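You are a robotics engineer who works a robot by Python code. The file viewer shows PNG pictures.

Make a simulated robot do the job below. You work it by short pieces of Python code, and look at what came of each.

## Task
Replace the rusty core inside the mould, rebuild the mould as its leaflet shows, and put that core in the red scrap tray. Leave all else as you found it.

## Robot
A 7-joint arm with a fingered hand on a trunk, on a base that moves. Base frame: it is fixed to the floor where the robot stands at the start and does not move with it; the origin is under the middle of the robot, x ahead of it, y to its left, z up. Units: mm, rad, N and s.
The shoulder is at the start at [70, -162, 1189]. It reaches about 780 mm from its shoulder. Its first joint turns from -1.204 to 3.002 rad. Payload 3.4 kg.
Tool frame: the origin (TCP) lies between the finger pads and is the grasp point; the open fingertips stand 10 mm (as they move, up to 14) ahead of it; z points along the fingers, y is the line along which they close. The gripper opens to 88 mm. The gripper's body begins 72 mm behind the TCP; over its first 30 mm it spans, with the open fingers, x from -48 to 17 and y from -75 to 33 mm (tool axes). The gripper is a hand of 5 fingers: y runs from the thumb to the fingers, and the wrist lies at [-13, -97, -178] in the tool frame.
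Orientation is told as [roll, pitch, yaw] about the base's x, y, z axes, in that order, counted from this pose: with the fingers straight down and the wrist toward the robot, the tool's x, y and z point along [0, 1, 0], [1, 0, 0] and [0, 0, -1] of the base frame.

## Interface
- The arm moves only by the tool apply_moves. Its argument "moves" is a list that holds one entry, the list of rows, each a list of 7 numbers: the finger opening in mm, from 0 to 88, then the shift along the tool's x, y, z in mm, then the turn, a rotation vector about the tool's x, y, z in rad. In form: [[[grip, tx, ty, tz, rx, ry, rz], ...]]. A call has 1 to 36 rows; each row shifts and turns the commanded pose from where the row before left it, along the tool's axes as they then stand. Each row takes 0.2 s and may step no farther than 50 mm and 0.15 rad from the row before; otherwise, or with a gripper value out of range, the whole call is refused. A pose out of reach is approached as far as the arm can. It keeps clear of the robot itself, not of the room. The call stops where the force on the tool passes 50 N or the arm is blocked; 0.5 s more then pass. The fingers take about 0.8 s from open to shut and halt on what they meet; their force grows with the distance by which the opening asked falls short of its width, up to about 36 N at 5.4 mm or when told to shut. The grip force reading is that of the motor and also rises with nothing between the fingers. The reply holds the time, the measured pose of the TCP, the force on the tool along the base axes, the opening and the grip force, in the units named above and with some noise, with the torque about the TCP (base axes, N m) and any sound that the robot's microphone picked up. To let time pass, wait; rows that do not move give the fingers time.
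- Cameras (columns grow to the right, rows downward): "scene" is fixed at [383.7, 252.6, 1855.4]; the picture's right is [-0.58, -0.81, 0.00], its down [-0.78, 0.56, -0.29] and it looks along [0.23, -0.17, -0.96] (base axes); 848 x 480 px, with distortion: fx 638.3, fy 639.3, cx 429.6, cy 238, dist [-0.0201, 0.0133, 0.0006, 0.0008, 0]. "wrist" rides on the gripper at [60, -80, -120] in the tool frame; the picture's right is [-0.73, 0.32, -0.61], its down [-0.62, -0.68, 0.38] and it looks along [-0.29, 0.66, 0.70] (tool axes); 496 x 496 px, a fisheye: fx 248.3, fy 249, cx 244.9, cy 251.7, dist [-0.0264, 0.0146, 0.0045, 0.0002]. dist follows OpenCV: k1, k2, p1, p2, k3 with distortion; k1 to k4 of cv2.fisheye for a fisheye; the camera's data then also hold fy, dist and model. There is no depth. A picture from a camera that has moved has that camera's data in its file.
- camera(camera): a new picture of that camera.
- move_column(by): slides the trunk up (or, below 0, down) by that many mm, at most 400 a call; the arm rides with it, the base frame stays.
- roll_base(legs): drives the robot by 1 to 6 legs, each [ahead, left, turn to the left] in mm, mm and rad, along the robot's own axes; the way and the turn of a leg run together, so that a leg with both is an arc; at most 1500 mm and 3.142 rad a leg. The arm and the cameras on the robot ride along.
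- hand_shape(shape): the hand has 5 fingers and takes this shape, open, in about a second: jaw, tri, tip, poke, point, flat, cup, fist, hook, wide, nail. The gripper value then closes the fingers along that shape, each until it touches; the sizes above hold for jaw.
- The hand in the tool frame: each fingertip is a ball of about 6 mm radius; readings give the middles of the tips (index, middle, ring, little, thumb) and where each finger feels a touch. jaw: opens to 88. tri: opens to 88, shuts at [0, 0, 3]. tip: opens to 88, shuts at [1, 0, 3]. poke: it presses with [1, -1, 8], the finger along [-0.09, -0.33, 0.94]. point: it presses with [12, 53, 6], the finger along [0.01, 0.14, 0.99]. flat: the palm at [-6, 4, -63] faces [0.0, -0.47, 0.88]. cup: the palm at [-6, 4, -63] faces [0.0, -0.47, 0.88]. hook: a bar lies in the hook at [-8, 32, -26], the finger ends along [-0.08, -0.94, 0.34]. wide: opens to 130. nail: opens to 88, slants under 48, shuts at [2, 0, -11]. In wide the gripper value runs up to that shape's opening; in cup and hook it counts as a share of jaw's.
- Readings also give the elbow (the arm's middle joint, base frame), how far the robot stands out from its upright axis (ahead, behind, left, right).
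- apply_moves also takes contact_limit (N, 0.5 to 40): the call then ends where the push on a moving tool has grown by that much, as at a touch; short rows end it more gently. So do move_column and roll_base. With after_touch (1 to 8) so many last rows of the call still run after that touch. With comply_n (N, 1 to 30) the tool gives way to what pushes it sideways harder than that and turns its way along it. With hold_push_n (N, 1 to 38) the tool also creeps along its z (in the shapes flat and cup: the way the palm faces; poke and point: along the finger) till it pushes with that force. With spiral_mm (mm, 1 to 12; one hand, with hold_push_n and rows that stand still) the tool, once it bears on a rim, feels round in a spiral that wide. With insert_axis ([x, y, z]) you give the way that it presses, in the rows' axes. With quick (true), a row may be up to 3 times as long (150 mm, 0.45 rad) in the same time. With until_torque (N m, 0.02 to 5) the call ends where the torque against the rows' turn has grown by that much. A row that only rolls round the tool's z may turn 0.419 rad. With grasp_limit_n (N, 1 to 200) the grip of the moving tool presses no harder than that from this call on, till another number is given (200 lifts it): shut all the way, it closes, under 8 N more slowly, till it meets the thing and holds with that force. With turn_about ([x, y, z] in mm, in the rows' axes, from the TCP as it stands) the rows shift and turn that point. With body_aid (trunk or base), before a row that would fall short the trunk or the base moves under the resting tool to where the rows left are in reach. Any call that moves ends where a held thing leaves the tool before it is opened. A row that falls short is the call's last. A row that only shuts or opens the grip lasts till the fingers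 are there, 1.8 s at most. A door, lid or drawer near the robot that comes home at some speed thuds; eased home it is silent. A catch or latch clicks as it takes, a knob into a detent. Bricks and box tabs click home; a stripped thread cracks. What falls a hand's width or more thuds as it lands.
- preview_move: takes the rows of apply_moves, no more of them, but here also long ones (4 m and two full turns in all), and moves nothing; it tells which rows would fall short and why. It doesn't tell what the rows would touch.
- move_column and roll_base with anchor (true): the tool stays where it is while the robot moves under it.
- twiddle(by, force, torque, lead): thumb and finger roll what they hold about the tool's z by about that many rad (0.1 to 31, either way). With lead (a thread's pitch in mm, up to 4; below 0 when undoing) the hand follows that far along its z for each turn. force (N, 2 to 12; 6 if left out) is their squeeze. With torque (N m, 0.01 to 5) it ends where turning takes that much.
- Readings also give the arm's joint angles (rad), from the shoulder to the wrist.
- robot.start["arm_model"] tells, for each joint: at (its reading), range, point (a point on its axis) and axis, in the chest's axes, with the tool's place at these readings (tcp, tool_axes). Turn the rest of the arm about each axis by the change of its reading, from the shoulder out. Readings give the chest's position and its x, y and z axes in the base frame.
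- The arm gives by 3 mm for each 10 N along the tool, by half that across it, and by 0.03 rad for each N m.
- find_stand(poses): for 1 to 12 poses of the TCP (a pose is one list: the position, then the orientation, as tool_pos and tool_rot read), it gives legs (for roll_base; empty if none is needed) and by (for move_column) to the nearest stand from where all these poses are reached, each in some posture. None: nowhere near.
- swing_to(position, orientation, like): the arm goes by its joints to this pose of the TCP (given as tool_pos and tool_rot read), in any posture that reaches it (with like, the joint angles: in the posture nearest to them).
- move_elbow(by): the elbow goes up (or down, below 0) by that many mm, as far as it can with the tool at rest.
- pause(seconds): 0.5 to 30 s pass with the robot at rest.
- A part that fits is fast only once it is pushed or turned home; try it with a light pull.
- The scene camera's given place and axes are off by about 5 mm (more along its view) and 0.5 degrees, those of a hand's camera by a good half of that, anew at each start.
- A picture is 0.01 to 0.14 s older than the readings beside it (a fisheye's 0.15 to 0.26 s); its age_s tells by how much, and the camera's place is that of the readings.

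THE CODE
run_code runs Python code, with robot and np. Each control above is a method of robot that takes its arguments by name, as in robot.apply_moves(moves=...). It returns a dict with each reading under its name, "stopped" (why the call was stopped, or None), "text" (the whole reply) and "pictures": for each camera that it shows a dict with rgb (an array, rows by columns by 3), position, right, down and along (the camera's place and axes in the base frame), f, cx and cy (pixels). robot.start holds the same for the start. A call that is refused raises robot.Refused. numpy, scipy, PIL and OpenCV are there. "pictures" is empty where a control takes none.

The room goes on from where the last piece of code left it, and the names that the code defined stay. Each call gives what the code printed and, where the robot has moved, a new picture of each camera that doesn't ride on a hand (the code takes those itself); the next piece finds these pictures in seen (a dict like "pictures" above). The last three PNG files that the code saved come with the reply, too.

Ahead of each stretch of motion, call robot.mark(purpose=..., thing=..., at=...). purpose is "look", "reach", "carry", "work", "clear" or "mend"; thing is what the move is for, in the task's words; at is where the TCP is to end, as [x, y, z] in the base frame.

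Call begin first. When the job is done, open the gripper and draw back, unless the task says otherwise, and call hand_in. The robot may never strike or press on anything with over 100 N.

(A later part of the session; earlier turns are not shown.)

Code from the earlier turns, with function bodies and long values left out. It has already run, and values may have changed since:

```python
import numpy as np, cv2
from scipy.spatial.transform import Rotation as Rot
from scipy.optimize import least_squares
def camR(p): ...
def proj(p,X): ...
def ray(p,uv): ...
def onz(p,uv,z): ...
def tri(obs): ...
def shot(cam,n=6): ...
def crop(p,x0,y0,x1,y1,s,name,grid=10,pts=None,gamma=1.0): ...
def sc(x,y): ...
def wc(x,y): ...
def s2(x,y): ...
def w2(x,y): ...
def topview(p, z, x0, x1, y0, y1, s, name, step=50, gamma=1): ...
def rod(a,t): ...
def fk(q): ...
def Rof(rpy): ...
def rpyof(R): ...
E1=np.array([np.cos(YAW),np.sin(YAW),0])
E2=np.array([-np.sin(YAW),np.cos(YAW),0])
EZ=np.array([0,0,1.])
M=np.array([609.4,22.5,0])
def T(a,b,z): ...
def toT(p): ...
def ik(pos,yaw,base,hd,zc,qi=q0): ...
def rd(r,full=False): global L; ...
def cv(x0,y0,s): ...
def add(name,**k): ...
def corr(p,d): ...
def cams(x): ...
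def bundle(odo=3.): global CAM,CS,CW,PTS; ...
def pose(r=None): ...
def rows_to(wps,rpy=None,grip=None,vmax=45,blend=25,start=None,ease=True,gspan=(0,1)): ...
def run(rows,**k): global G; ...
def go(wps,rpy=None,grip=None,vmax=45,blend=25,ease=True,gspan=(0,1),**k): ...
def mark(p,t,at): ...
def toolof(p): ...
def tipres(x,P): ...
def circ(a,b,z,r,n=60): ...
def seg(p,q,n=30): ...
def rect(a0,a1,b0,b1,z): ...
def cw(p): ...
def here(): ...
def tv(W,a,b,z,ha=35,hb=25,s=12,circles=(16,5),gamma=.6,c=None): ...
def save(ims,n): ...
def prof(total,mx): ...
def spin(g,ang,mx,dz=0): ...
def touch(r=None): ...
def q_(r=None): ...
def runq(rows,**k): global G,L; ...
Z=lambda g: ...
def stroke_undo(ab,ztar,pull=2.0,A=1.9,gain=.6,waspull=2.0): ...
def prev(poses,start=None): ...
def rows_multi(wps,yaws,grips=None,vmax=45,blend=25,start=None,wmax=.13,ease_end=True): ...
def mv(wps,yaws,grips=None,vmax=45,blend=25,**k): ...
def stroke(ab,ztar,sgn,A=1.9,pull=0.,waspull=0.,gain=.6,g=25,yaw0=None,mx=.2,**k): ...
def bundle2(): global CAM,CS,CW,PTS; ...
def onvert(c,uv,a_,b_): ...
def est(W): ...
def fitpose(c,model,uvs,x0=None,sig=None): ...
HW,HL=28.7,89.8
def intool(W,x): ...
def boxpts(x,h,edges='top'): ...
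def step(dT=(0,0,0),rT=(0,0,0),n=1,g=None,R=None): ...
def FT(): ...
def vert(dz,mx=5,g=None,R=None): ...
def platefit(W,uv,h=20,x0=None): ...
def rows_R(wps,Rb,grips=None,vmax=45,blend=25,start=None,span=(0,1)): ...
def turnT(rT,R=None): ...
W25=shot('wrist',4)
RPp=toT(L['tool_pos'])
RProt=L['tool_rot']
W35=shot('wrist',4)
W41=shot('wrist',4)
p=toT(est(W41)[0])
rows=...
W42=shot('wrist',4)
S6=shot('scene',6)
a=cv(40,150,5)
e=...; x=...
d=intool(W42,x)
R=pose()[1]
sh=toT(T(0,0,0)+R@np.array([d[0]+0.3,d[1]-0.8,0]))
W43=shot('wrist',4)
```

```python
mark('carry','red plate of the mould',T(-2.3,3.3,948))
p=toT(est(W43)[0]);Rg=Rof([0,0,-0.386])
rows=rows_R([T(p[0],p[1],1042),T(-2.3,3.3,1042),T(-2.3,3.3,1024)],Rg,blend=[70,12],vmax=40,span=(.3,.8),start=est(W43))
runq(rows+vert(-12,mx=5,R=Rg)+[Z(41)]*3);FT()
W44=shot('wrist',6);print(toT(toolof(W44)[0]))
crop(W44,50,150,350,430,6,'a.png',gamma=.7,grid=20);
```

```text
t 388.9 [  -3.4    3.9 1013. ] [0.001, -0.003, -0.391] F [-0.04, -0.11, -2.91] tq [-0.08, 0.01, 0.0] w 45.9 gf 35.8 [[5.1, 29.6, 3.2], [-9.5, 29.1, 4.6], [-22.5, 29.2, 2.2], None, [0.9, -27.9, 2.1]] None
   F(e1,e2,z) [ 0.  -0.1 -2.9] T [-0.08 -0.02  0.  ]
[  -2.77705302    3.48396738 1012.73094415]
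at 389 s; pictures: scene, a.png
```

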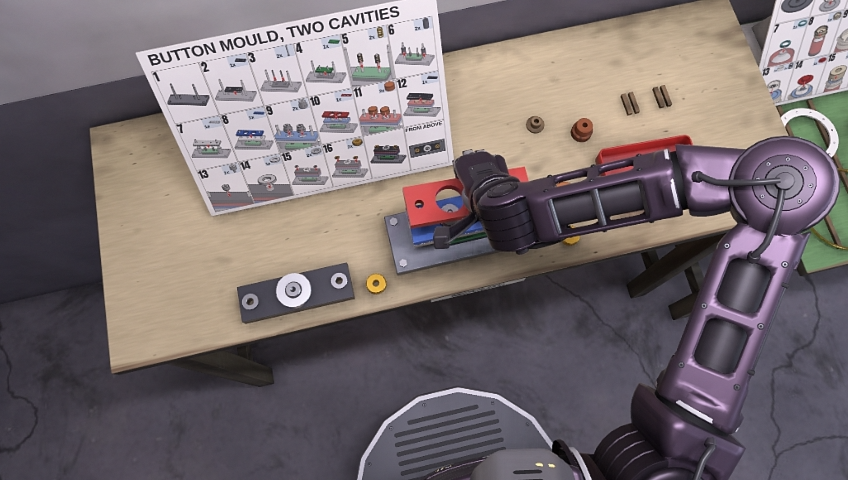

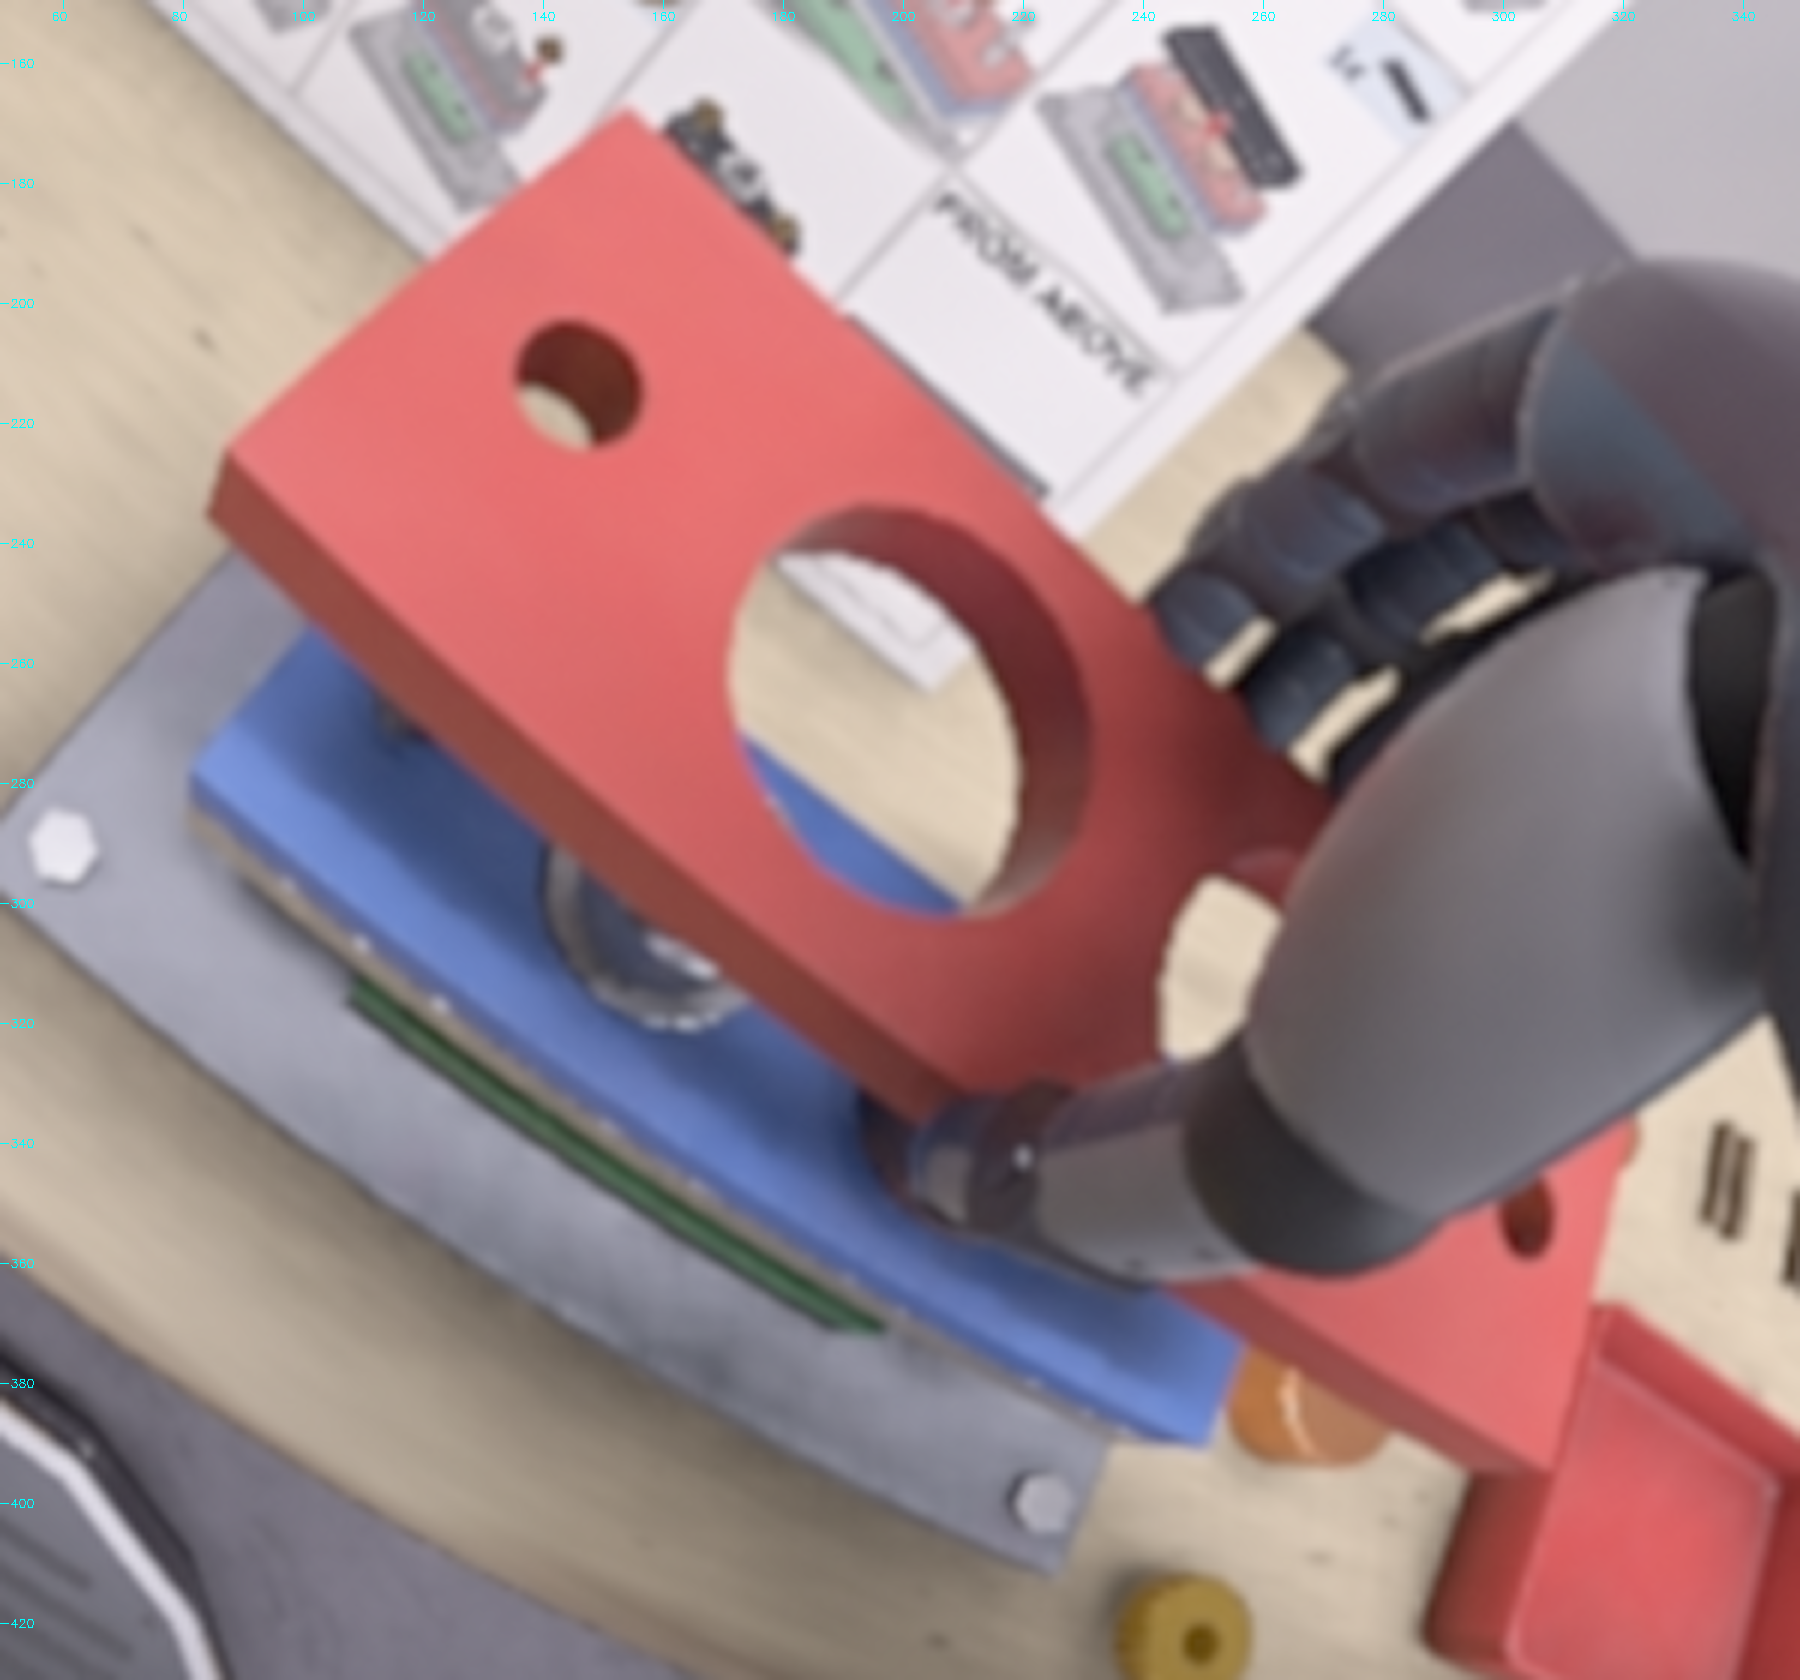

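```python
from scipy.ndimage import map_coordinates,gaussian_filter
from matplotlib.path import Path as MPath
HAND=MPath([(236,245),(262,215),(305,188),(496,188),(496,420),(395,400),(345,322),(292,355),(275,366),(240,368),(196,352),(196,325),(235,322),(252,312),(258,290),(268,283),(250,270)])
def place(x,P):
    Q=Rot.from_rotvec(x[3:6]).apply(P)+x[:3];return M+Q[:,:1]*E1+Q[:,1:2]*E2+Q[:,2:]*EZ
def line(p,q,st=2.5,m=3):
    p=np.array(p,float);q=np.array(q,float);Ln=np.linalg.norm(q-p);d=(q-p)/Ln
    return [(p+d*t,d) for t in np.arange(m,Ln-m+.01,st)]
def ring(a,b,z,r,a0=0,a1=2*np.pi,st=2.):
    return [(np.array([a+r*np.cos(k),b+r*np.sin(k),z]),np.array([-np.sin(k),np.cos(k),0])) for k in np.arange(a0,a1,st/r)]
def edgefit(W,E,x0,sig,excl=[],c=None,rng=(3,2,1.5,1.2),show=None,minG=2.5):
    c=c or cw(W);P=np.array([e[0] for e in E]);D=np.array([e[1] for e in E]);x0=np.array(x0,float);x=x0.copy();sig=np.array(sig,float)
    im=np.stack([gaussian_filter((W['rgb'][...,k]/255.)**2.2,0.4) for k in range(3)],-1)*255
    for r_ in rng:
        u=proj(c,place(x,P));t=proj(c,place(x,P+D*.5))-u;t/=np.linalg.norm(t,axis=1)[:,None];n=np.stack([-t[:,1],t[:,0]],1)
        ok=~HAND.contains_points(u) if W['model']=='fisheye' else np.ones(len(u),bool)
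        for ex in excl: ok&=~MPath(ex).contains_points(u)
        s=np.arange(-r_-.6,r_+.61,.2);S=u[:,None]+s[None,:,None]*n[:,None]
        V=np.stack([map_coordinates(im[...,k],[S[...,1],S[...,0]],order=3) for k in range(3)],-1)
        g=np.linalg.norm(V[:,6:]-V[:,:-6],axis=2);sm=s[3:-3];j=g.argmax(1)
        ok&=(j>0)&(j<len(sm)-1)&(g.max(1)>minG);j=np.clip(j,1,len(sm)-2);i=np.arange(len(j))
        den=g[i,j-1]-2*g[i,j]+g[i,j+1];off=sm[j]+.1*(g[i,j-1]-g[i,j+1])/np.where(den==0,1,den)
        tgt=u+off[:,None]*n
        f=lambda y:np.r_[(((proj(c,place(y,P))-tgt)*n).sum(1)/.35)[ok],(y-x0)/sig]
        sol=least_squares(f,x,loss='cauchy',x_scale=sig);x=sol.x
    sd=np.sqrt(np.diag(np.linalg.inv(sol.jac.T@sol.jac)))
    print('fit',x.round(3),'sd',sd.round(3),'n',ok.sum(),'rms',round(float(np.sqrt(np.mean(sol.fun[:ok.sum()]**2))*.35),2))
    return x,proj(c,place(x,P))[ok]
def plateE(h,holes=True):
    E=line((HW,HL,0),(-HW,HL,0))+line((HW,HL,0),(HW,-HL,0))+line((-HW,-HL,0),(HW,-HL,0))+line((-HW,HL,0),(-HW,-HL,0))+line((-HW,HL,-h),(-HW,-HL,-h))+line((-HW,HL,0),(-HW,HL,-h))+line((-HW,-HL,0),(-HW,-HL,-h))
    if holes: E+=ring(0,72,0,6.6,st=1.5)+ring(0,-72,0,6.6,st=1.5)+ring(0,28,0,20)+ring(0,-28,0,20)
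    return E
def mouldE(top=936):
    z=top-936
    return line((-HW,HL,z),(HW*.3,HL,z))+line((-HW,HL,z),(-HW,-HL,z))+line((-HW,-HL,z),(-10,-HL,z))+line((-HW,HL,z),(-HW,HL,-26))+line((-HW,-HL,z),(-HW,-HL,-26))+line((-HW,HL,-14),(-HW,-HL,-14))
def outline(W,x,h,grow=1.06):
    P=np.array([e[0] for e in plateE(h,False)])*[grow,1.02,1.1];return cv2.convexHull(proj(cw(W),place(x,P)).astype(np.float32))[:,0]
# check on the plate lying on the bench and on the lift-off picture
x,u=edgefit(W43,plateE(14),[53.5,261,855.5,0,0,.02],[3,3,3,.03,.03,.03]);print(intool(W43,x))
x,u=edgefit(W25,plateE(14),[-1.7,2.3,962,0,0,0],[3,3,3,.03,.03,.03]);print(intool(W25,x))
xm,um=edgefit(W25,mouldE(),[-1.9,2.3,936,0,0,-.003],[2,2,1,.002,.002,.003],excl=[outline(W25,x,14)])
a=cv(50,150,6)
x0=platefit(W44,dict(BL=a(628,108),FL=a(228,452),FLb=a(207,513),FR=a(1552,1473),FRb=a(1478,1470)),h=14)
x,u=edgefit(W44,plateE(14),x0,[3,3,3,.03,.03,.03]);print(intool(W44,x))
xm,um=edgefit(W44,mouldE(),[-1.9,2.3,936,0,0,-.003],[2,2,1,.002,.002,.003],excl=[outline(W44,x,14)])
crop(W44,50,150,350,430,6,'a.png',gamma=.7,grid=20,pts=np.r_[u,um]);
```

```text
Traceback (most recent call last):
  File "code70", line 3, in <module>
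    from matplotlib.path import Path as MPath
ModuleNotFoundError: No module named 'matplotlib'
at 389 s; pictures: none, as the robot has not moved
```

```python
from scipy.ndimage import map_coordinates,gaussian_filter
def inpoly(poly,u):
    poly=np.array(poly,np.float32);return np.array([cv2.pointPolygonTest(poly,(float(a),float(b)),False)>=0 for a,b in u])
HAND=[(236,245),(262,215),(305,188),(496,188),(496,420),(395,400),(345,322),(292,355),(275,366),(240,368),(196,352),(196,325),(235,322),(252,312),(258,290),(268,283),(250,270)]
def place(x,P):
    Q=Rot.from_rotvec(x[3:6]).apply(P)+x[:3];return M+Q[:,:1]*E1+Q[:,1:2]*E2+Q[:,2:]*EZ
def line(p,q,st=2.5,m=3):
    p=np.array(p,float);q=np.array(q,float);Ln=np.linalg.norm(q-p);d=(q-p)/Ln
    return [(p+d*t,d) for t in np.arange(m,Ln-m+.01,st)]
def ring(a,b,z,r,a0=0,a1=2*np.pi,st=2.):
    return [(np.array([a+r*np.cos(k),b+r*np.sin(k),z]),np.array([-np.sin(k),np.cos(k),0])) for k in np.arange(a0,a1,st/r)]
def edgefit(W,E,x0,sig,excl=[],c=None,rng=(3,2,1.5,1.2),minG=2.5):
    c=c or cw(W);P=np.array([e[0] for e in E]);D=np.array([e[1] for e in E]);x0=np.array(x0,float);x=x0.copy();sig=np.array(sig,float)
    im=np.stack([gaussian_filter(W['rgb'][...,k].astype(float),0.4) for k in range(3)],-1)
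    for r_ in rng:
        u=proj(c,place(x,P));t=proj(c,place(x,P+D*.5))-u;t/=np.linalg.norm(t,axis=1)[:,None];n=np.stack([-t[:,1],t[:,0]],1)
        ok=~inpoly(HAND,u) if W['model']=='fisheye' else np.ones(len(u),bool)
        for ex in excl: ok&=~inpoly(ex,u)
        s=np.arange(-r_-.6,r_+.61,.2);S=u[:,None]+s[None,:,None]*n[:,None]
        V=np.stack([map_coordinates(im[...,k],[S[...,1],S[...,0]],order=3) for k in range(3)],-1)
        g=np.linalg.norm(V[:,6:]-V[:,:-6],axis=2);sm=s[3:-3];j=g.argmax(1)
        ok&=(j>0)&(j<len(sm)-1)&(g.max(1)>minG);j=np.clip(j,1,len(sm)-2);i=np.arange(len(j))
        den=g[i,j-1]-2*g[i,j]+g[i,j+1];off=sm[j]+.1*(g[i,j-1]-g[i,j+1])/np.where(den==0,1,den)
        tgt=u+off[:,None]*n
        f=lambda y:np.r_[(((proj(c,place(y,P))-tgt)*n).sum(1)/.35)[ok],(y-x0)/sig]
        sol=least_squares(f,x,loss='soft_l1',x_scale=sig);x=sol.x
    sd=np.sqrt(np.diag(np.linalg.inv(sol.jac.T@sol.jac)))
    print('fit',x.round(3),'sd',sd.round(3),'n',ok.sum(),'rms',round(float(np.sqrt(np.mean(sol.fun[:ok.sum()]**2))*.35),2))
    return x,proj(c,place(x,P))[ok]
def plateE(h,holes=True):
    E=line((HW,HL,0),(-HW,HL,0))+line((HW,HL,0),(HW,-HL,0))+line((-HW,-HL,0),(HW,-HL,0))+line((-HW,HL,0),(-HW,-HL,0))+line((-HW,HL,-h),(-HW,-HL,-h))+line((-HW,HL,0),(-HW,HL,-h))+line((-HW,-HL,0),(-HW,-HL,-h))
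    if holes: E+=ring(0,72,0,6.6,st=1.5)+ring(0,-72,0,6.6,st=1.5)+ring(0,28,0,20)+ring(0,-28,0,20)
    return E
def mouldE(top=936):
    z=top-936
    return line((-HW,HL,z),(HW*.3,HL,z))+line((-HW,HL,z),(-HW,-HL,z))+line((-HW,-HL,z),(-10,-HL,z))+line((-HW,HL,z),(-HW,HL,-26))+line((-HW,-HL,z),(-HW,-HL,-26))+line((-HW,HL,-14),(-HW,-HL,-14))
def outline(W,x,h,grow=1.06):
    P=np.array([e[0] for e in plateE(h,False)])*[grow,1.02,1.1];return cv2.convexHull(proj(cw(W),place(x,P)).astype(np.float32))[:,0]
x,u=edgefit(W43,plateE(14),[53.5,261,855.5,0,0,.02],[3,3,3,.03,.03,.03]);print(intool(W43,x))
x,u=edgefit(W25,plateE(14),[-1.7,2.3,962,0,0,0],[3,3,3,.03,.03,.03]);print(intool(W25,x))
xm,um=edgefit(W25,mouldE(),[-1.9,2.3,936,0,0,-.003],[2,2,1,.002,.002,.003],excl=[outline(W25,x,14)])
a=cv(50,150,6)
x0=platefit(W44,dict(BL=a(628,108),FL=a(228,452),FLb=a(207,513),FR=a(1552,1473),FRb=a(1478,1470)),h=14)
x,u=edgefit(W44,plateE(14),x0,[3,3,3,.03,.03,.03]);print(intool(W44,x))
xm,um=edgefit(W44,mouldE(),[-1.9,2.3,936,0,0,-.003],[2,2,1,.002,.002,.003],excl=[outline(W44,x,14)])
crop(W44,50,150,350,430,6,'a.png',gamma=.7,grid=20,pts=np.r_[u,um]);
```

```text
fit [ 52.235 261.772 855.987  -0.004  -0.016   0.015] sd [0.065 0.074 0.125 0.002 0.004 0.001] n 152 rms 0.57
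[-0.14 -1.5  -1.66]
fit [ -2.298   2.86  963.788  -0.006  -0.002   0.004] sd [0.045 0.042 0.074 0.001 0.002 0.001] n 269 rms 0.35
[ 0.06 -0.63 -3.9 ]
fit [ -1.666   2.244 934.896  -0.      0.065   0.005] sd [0.146 0.143 0.483 0.002 0.007 0.001] n 114 rms 0.53
plate [  -3.081    2.8   1014.523    0.052   -0.009   -0.018] [0.217 0.249 0.304 0.007 0.008 0.003] [[0.0, 0.0], [-0.2, -0.7], [0.3, 0.8], [1.1, -0.1], [-1.2, 0.0]] in tool [-0.68 -0.3  -1.8 ]
fit [  -3.236    2.878 1014.1      0.068   -0.012   -0.013] sd [0.048 0.041 0.076 0.001 0.002 0.001] n 278 rms 0.37
[-0.6  -0.46 -1.37]
fit [ -1.864   1.68  937.263  -0.     -0.018  -0.   ] sd [0.077 0.091 0.295 0.002 0.004 0.001] n 169 rms 0.26
at 389 s; pictures: a.png
```

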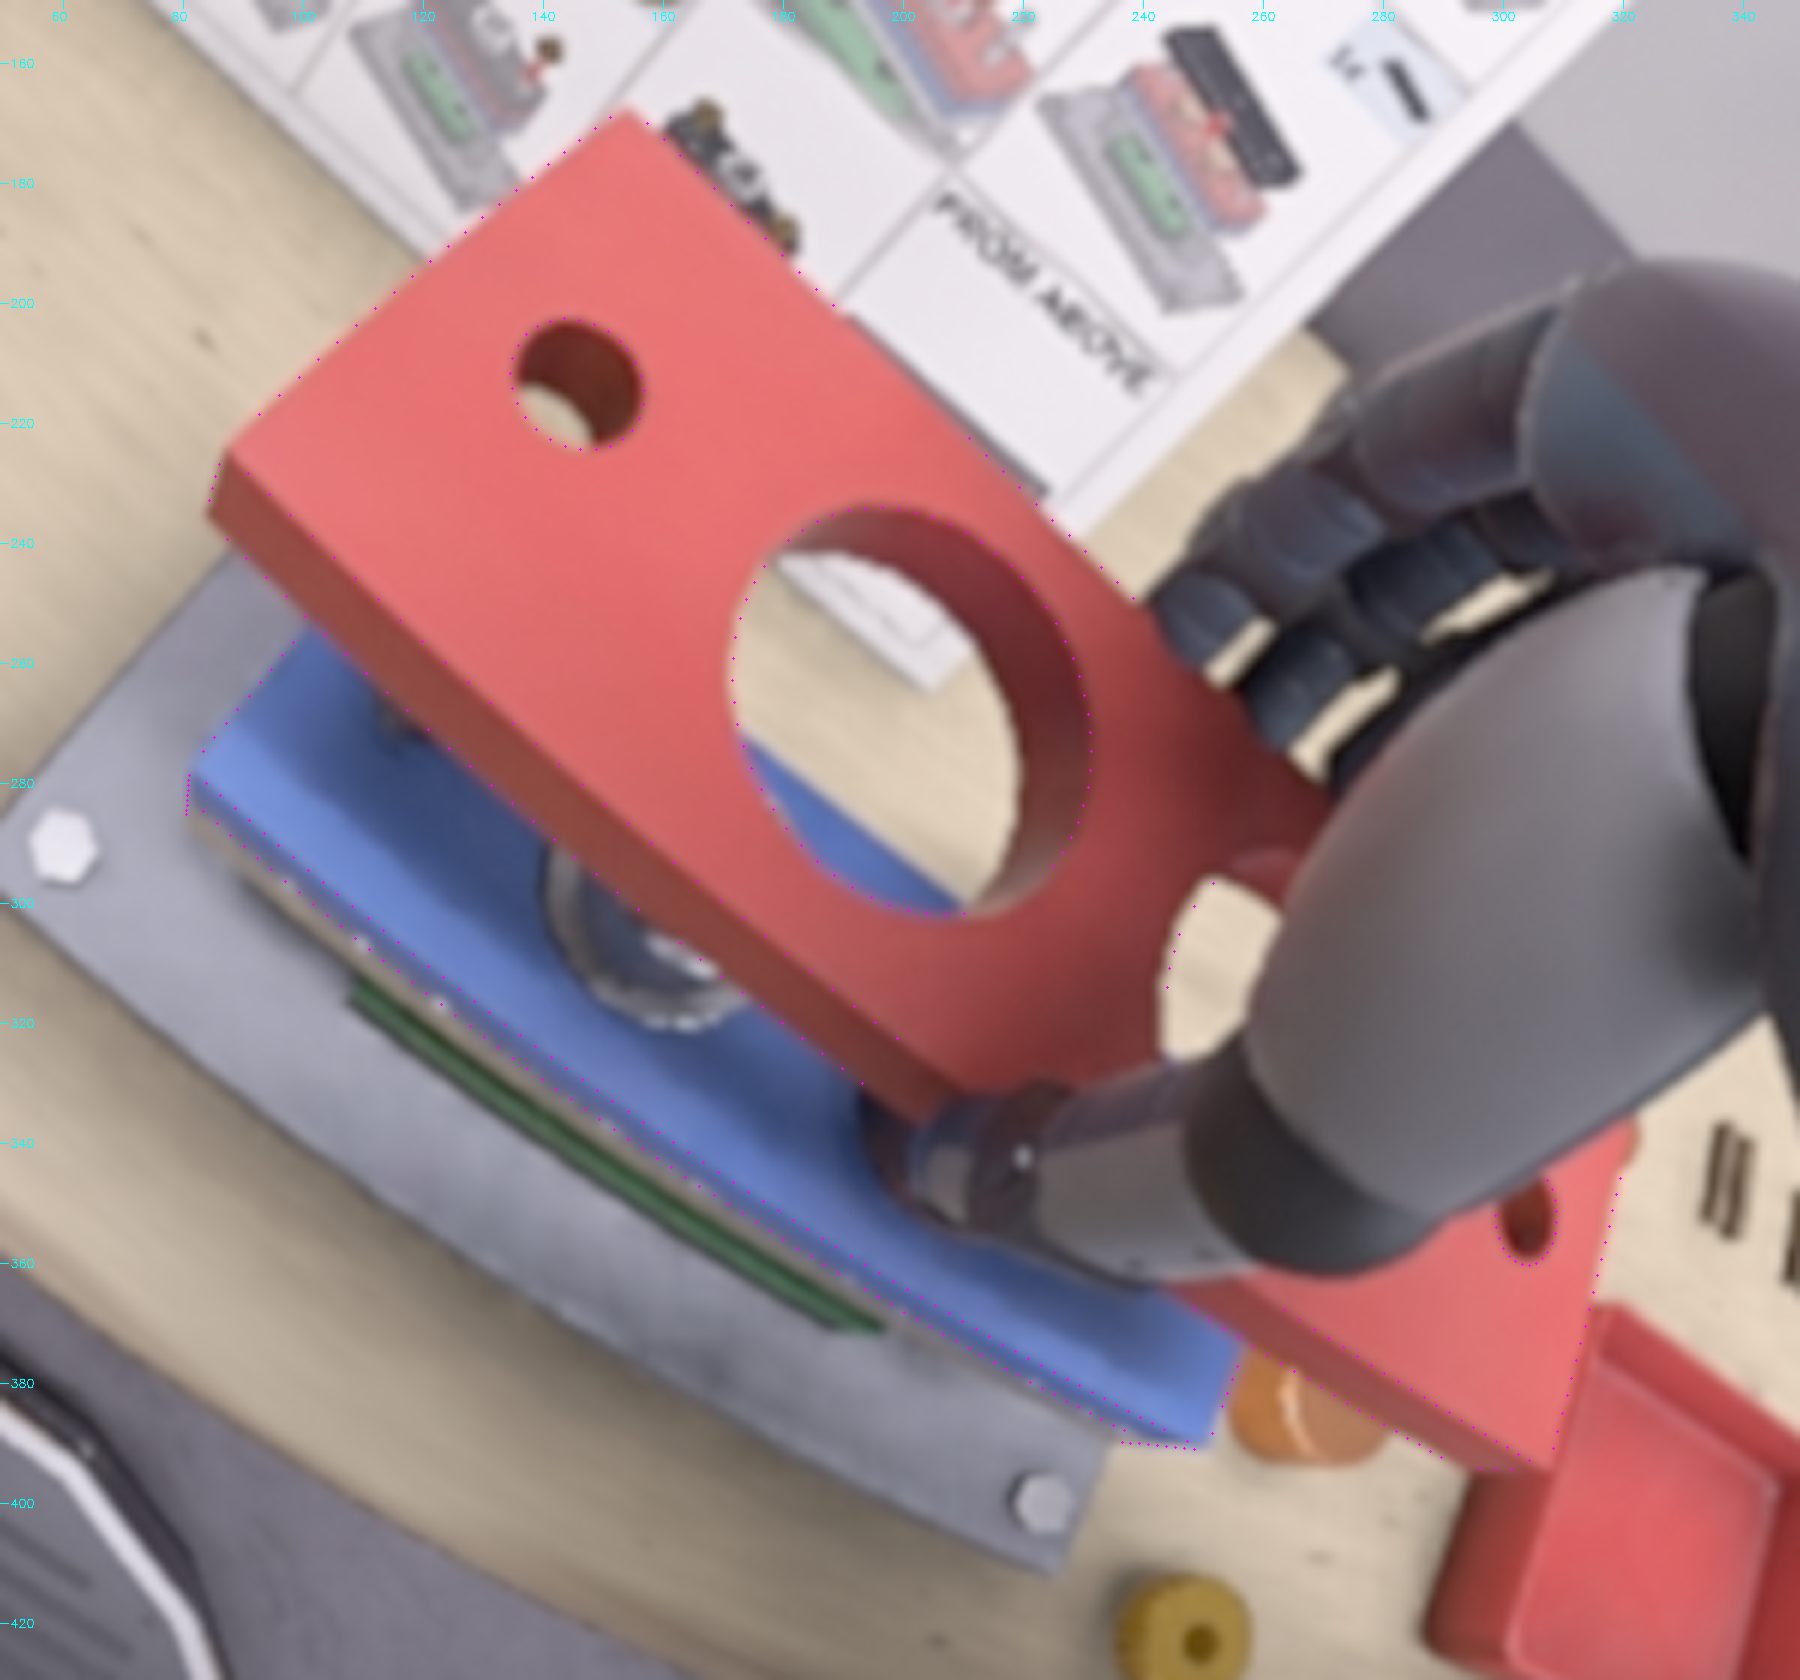

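```python
R1=turnT((-0.066,0.007,0.014))
runq(step((0.9,-0.5,-1.5),(-0.066,0.007,0.014),n=2)+[Z(41)]*3);FT()
W45=shot('wrist',6);print(toT(toolof(W45)[0]))
def edgefit_t(W,E,x0,free,**k):
    sig=np.where(np.array(free)>0,free,1e-5)
    return edgefit(W,E,x0,sig,**k)
x,u=edgefit(W45,plateE(14),[-2.3,2.4,1012.6,0,0,0],[3,3,3,.03,.03,.03],rng=(4,3,2,1.5,1.2));print(intool(W45,x))
xm,um=edgefit_t(W45,mouldE(),[-1.9,2.3,936,0,0,-.003],[2,2,0,0,0,.003],excl=[outline(W45,x,14)])
xm25,_=edgefit_t(W25,mouldE(),[-1.9,2.3,936,0,0,-.003],[2,2,0,0,0,.003],excl=[outline(W25,np.array([-2.3,2.9,963.8,0,0,0]),14)])
crop(W45,50,150,350,430,5,'a.png',gamma=.7,grid=20,pts=np.r_[u,um]);
```

```text
t 390.4 [  -2.4    2.8 1009.7] [-0.065, 0.005, -0.376] F [0.03, -0.12, -2.84] tq [-0.03, -0.01, -0.01] w 40.8 gf 17.9 [[4.5, 30.3, 3.0], [-9.3, 30.1, 4.2], [-25.7, 29.1, 5.3], None, [0.9, -27.9, 3.2]] None
   F(e1,e2,z) [ 0.1 -0.1 -2.8] T [-0.02 -0.02 -0.01]
[  -2.75102487    2.64899796 1010.19584847]
fit [  -3.395    2.271 1014.04     0.035   -0.001   -0.035] sd [0.065 0.041 0.109 0.001 0.002 0.001] n 227 rms 0.43
[-0.61 -0.67 -3.81]
fit [ -2.156   1.915 936.     -0.     -0.     -0.   ] sd [0.033 0.076 0.    0.    0.    0.001] n 166 rms 0.31
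fit [ -2.337   2.261 936.     -0.      0.      0.005] sd [0.036 0.114 0.    0.    0.    0.001] n 101 rms 0.42
at 390 s; pictures: scene, a.png
```

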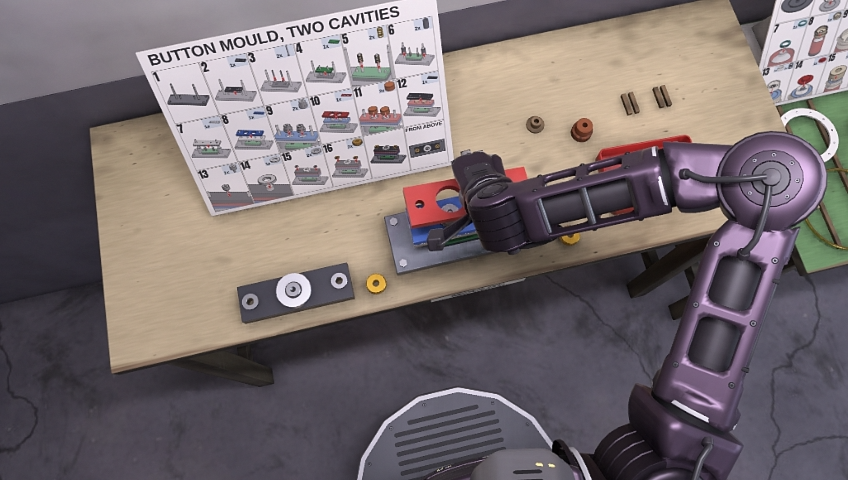

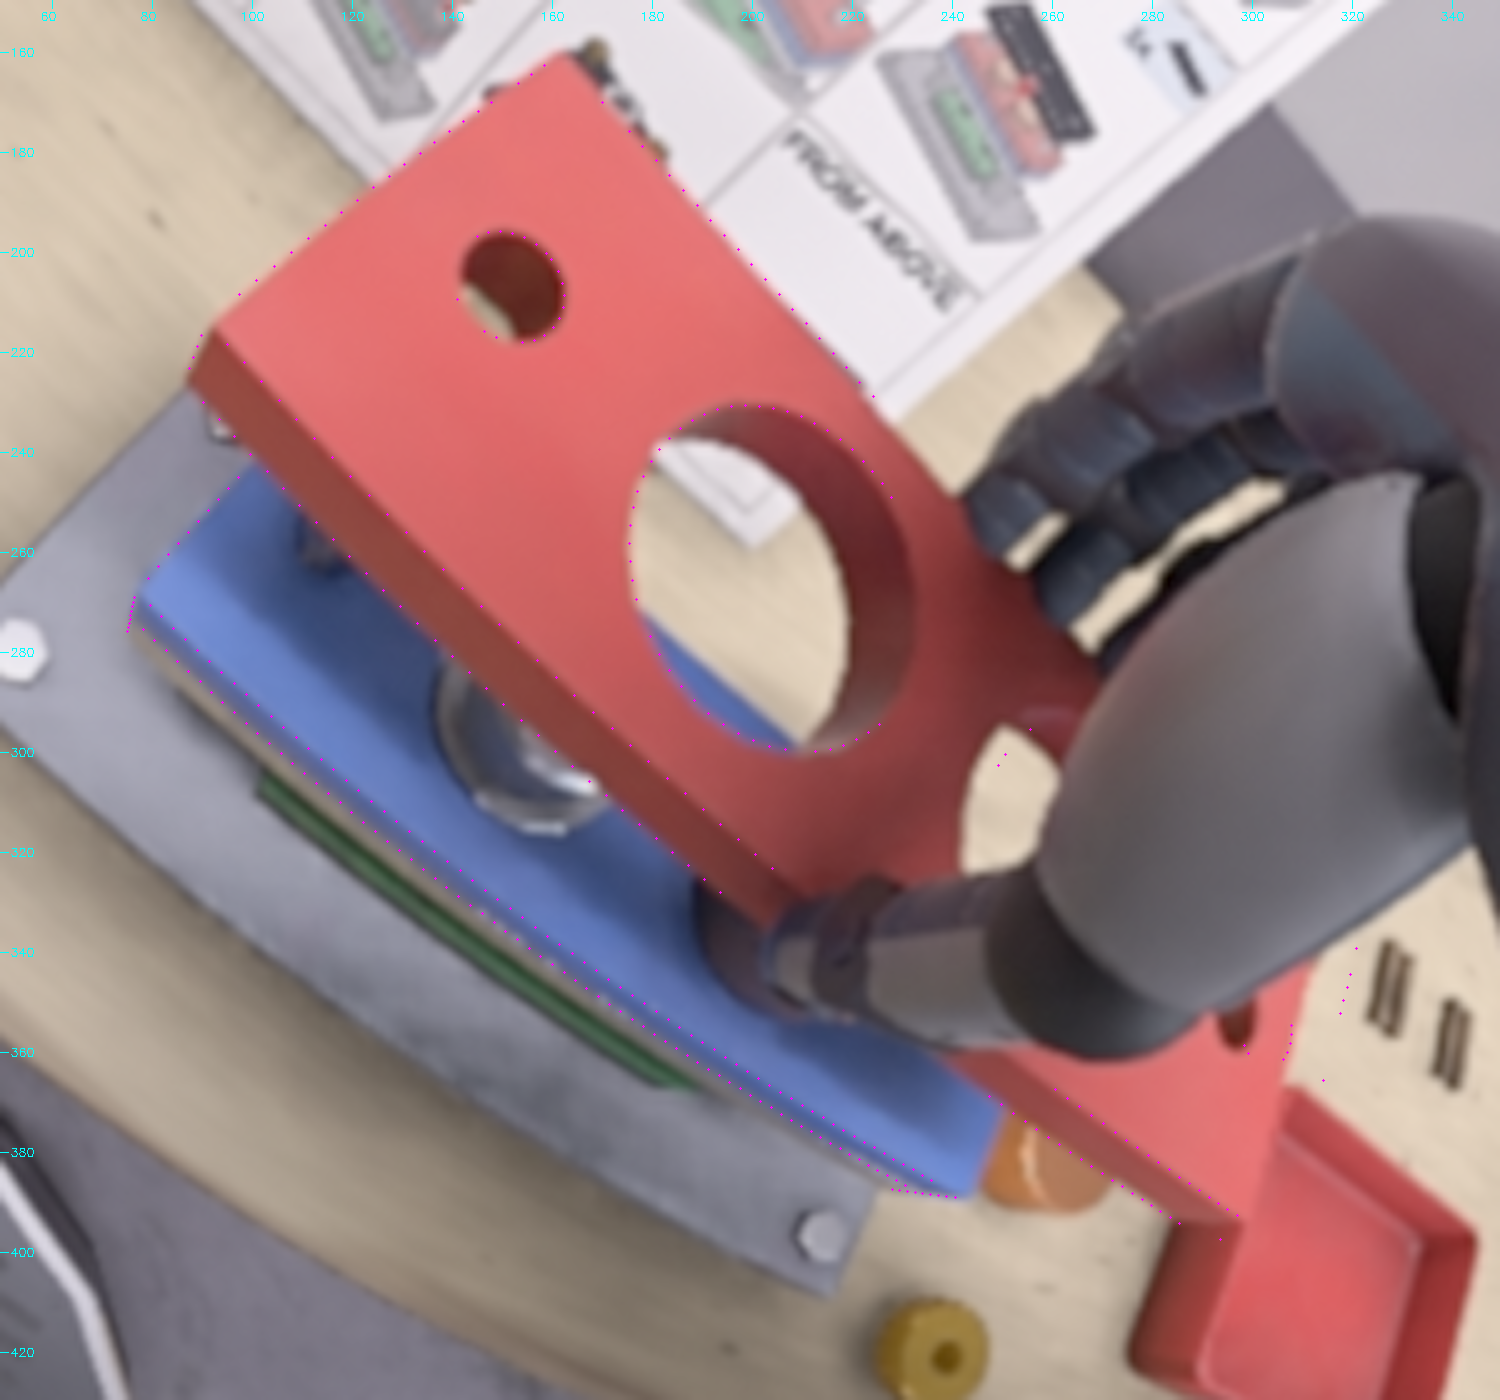

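```python
a=cv(50,150,5)
x0=platefit(W45,dict(BL=a(565,48),FL=a(213,326),FLb=a(187,378),FR=a(1243,1220),FRb=a(1183,1217)),h=14)
x,u=edgefit(W45,plateE(14),x0,[3,3,3,.03,.03,.03]);print(intool(W45,x))
for s in (72,-72): print('hole bottom',toT(place(x,np.array([[0,s,-14.]]))[0]).round(1))
print(L['fingertips'])
S=shot('scene',4);crop(S,375,165,555,285,7,'b.png')
crop(W45,50,150,350,430,5,'a.png',gamma=.7,grid=20,pts=u);
```

```text
plate [  -1.751    2.074 1011.511    0.078   -0.01    -0.015] [0.228 0.192 0.311 0.006 0.008 0.003] [[-0.3, -0.1], [0.2, -0.3], [0.2, 0.4], [1.3, 0.3], [-1.4, -0.2]] in tool [-0.68  0.98 -1.28]
fit [  -2.049    2.2   1011.014    0.087    0.001   -0.012] sd [0.055 0.039 0.083 0.001 0.002 0.001] n 272 rms 0.4
[-0.51  0.69 -0.79]
hole bottom [  -1.2   75.1 1003.3]
hole bottom [ -2.9 -68.3 990.8]
[[4.7, 33.6, 2.6], [-9.2, 33.2, 4.7], [-23.6, 29.1, -0.5], [-34.7, 26.3, -10.4], [0.7, -30.8, 2.9]]
at 390 s; pictures: b.png, a.png
```

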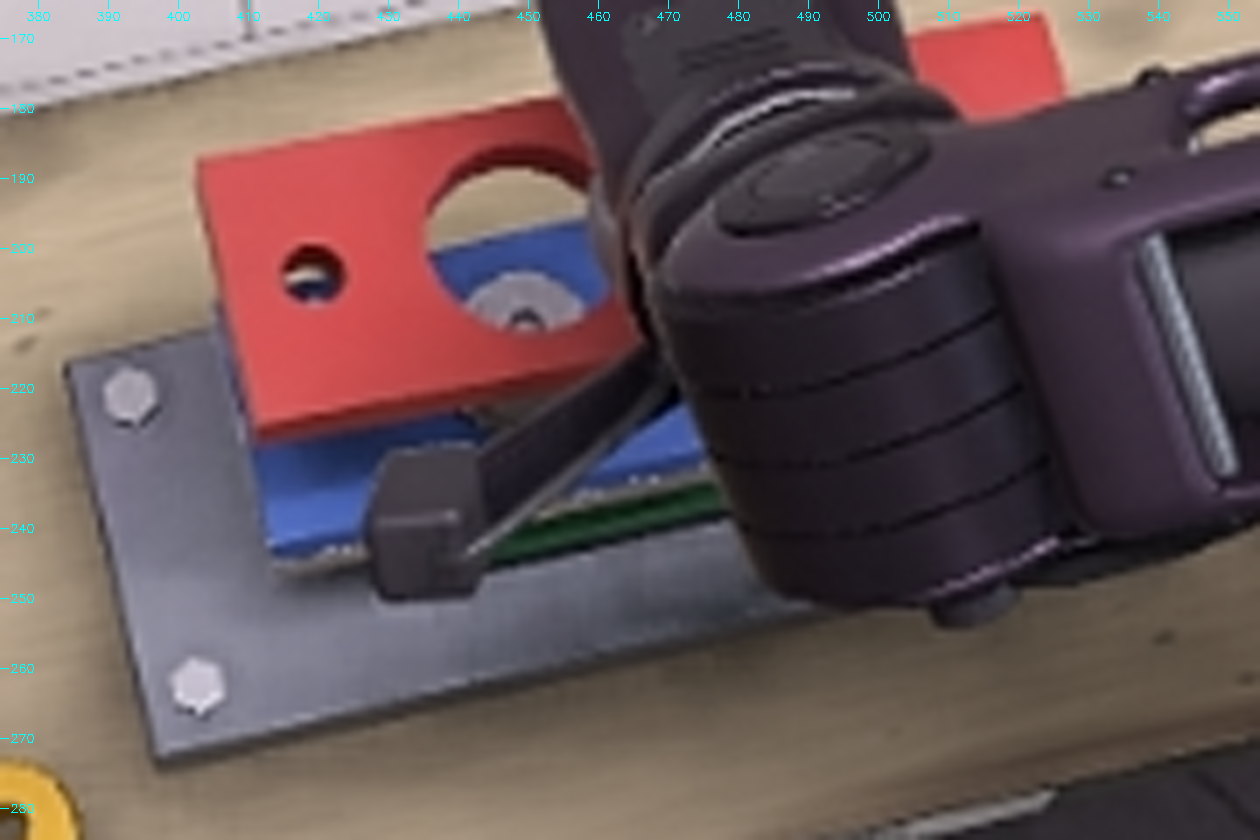

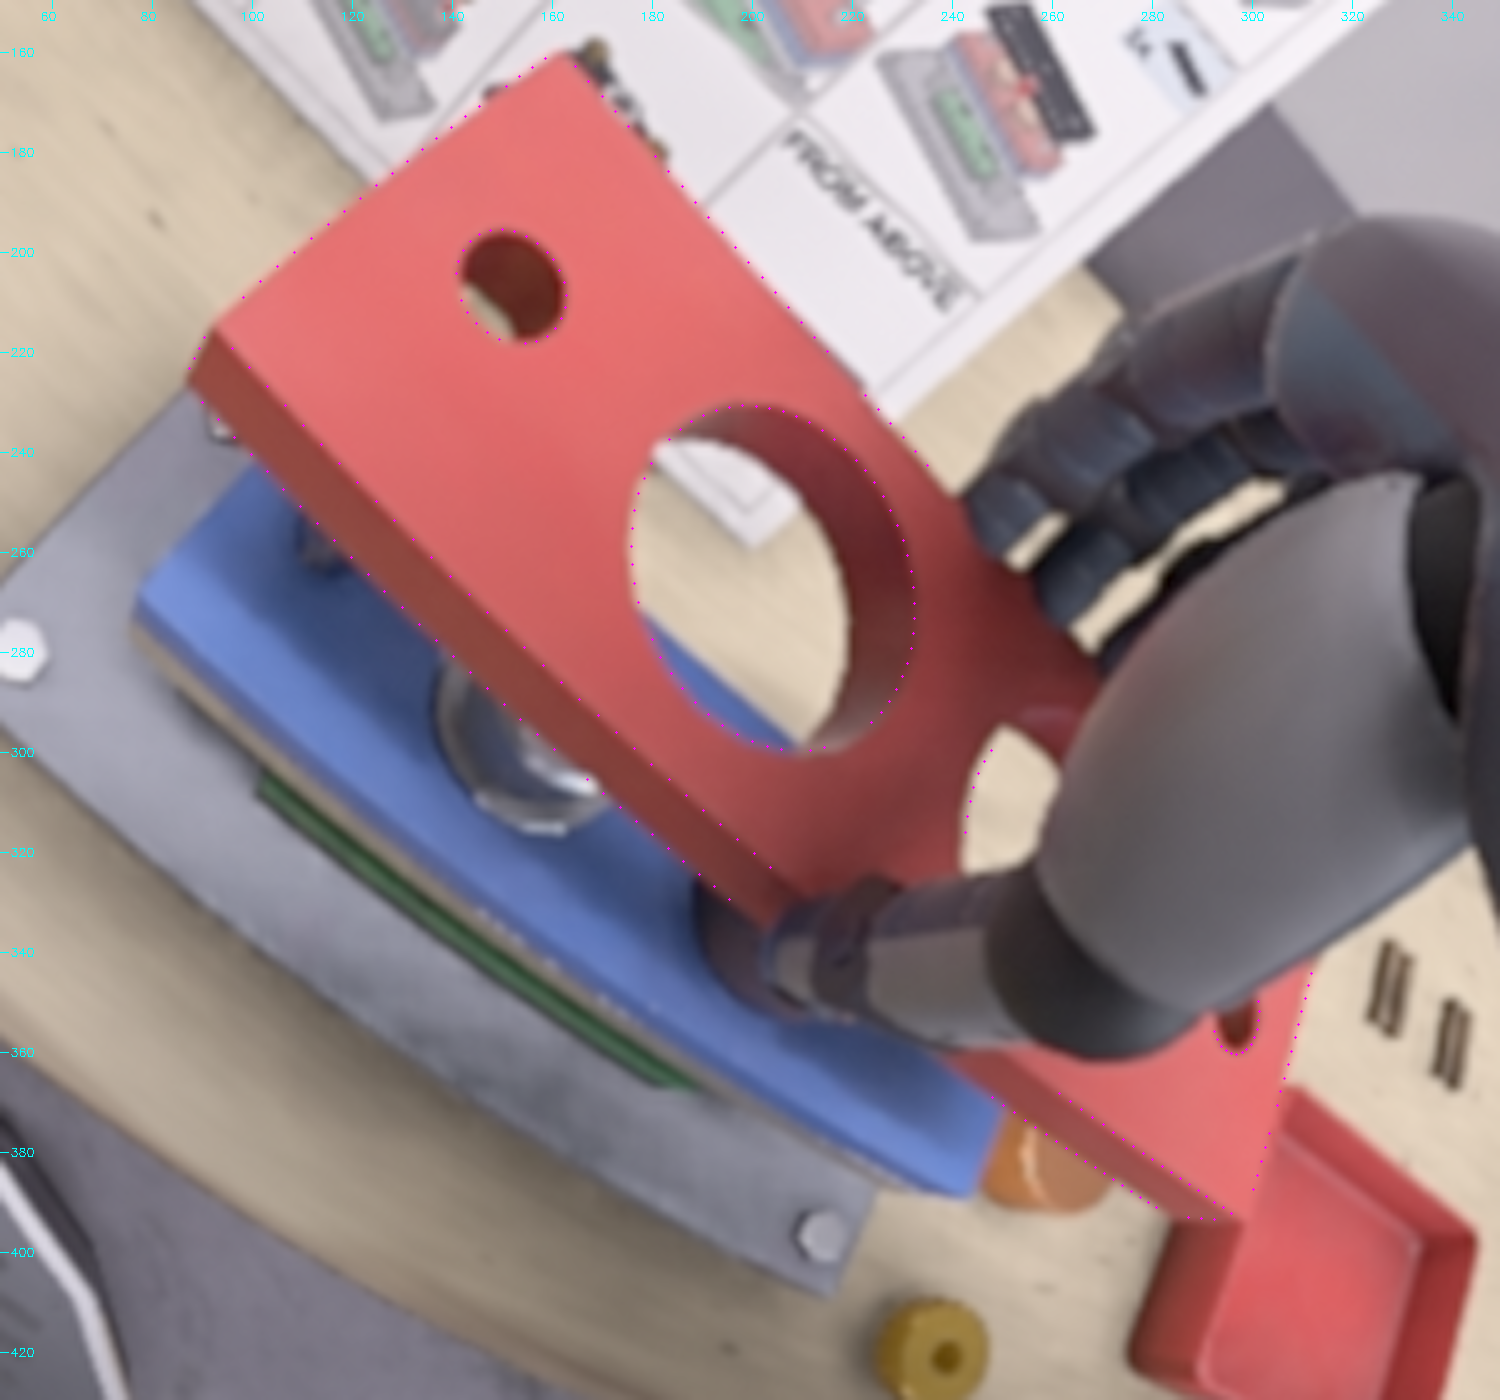

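```python
R1=turnT((-0.082,0,0.011))
runq(step((0,0,-7),(-0.082,0,0.011),n=3)+step((0,0,-8),n=2,R=R1)+[Z(41)]*2,contact_limit=3);FT()
W46=shot('wrist',6);print(toT(toolof(W46)[0]))
def track(Wp,xp,Wn):
    p0,R0_=toolof(Wp);p1,R1_=toolof(Wn);Bm=np.array([E1,E2,EZ]).T
    dR=R1_@R0_.T;X=p1+dR@(T(*xp[:3])-p0)
    return np.r_[toT(X),Rot.from_matrix(Bm.T@dR@Bm@Rot.from_rotvec(xp[3:]).as_matrix()).as_rotvec()]
x45=x
x,u=edgefit(W46,plateE(14),track(W45,x45,W46),[3,3,3,.03,.03,.03],rng=(5,4,3,2,1.5,1.2));print(intool(W46,x))
crop(W46,50,130,350,430,5,'a.png',gamma=.7,grid=20,pts=u);
```

```text
t 392.4 [ -1.7   3.3 995.9] [-0.142, 0.005, -0.362] F [0.14, -0.1, -2.67] tq [0.0, 0.03, 0.0] w 49.2 gf 36.7 [[5.1, 29.2, 3.6], [-9.2, 29.0, 4.3], [-26.4, 29.0, 6.1], None, [0.0, -28.6, 3.5]] None
   F(e1,e2,z) [ 0.2 -0.  -2.7] T [-0.01  0.03  0.  ]
[ -1.80660439   2.98844493 995.56271035]
fit [ -2.158   1.895 996.257   0.011   0.009   0.021] sd [0.05  0.039 0.077 0.001 0.002 0.001] n 278 rms 0.37
[-1.17 -0.39 -0.54]
at 392 s; pictures: scene, a.png
```

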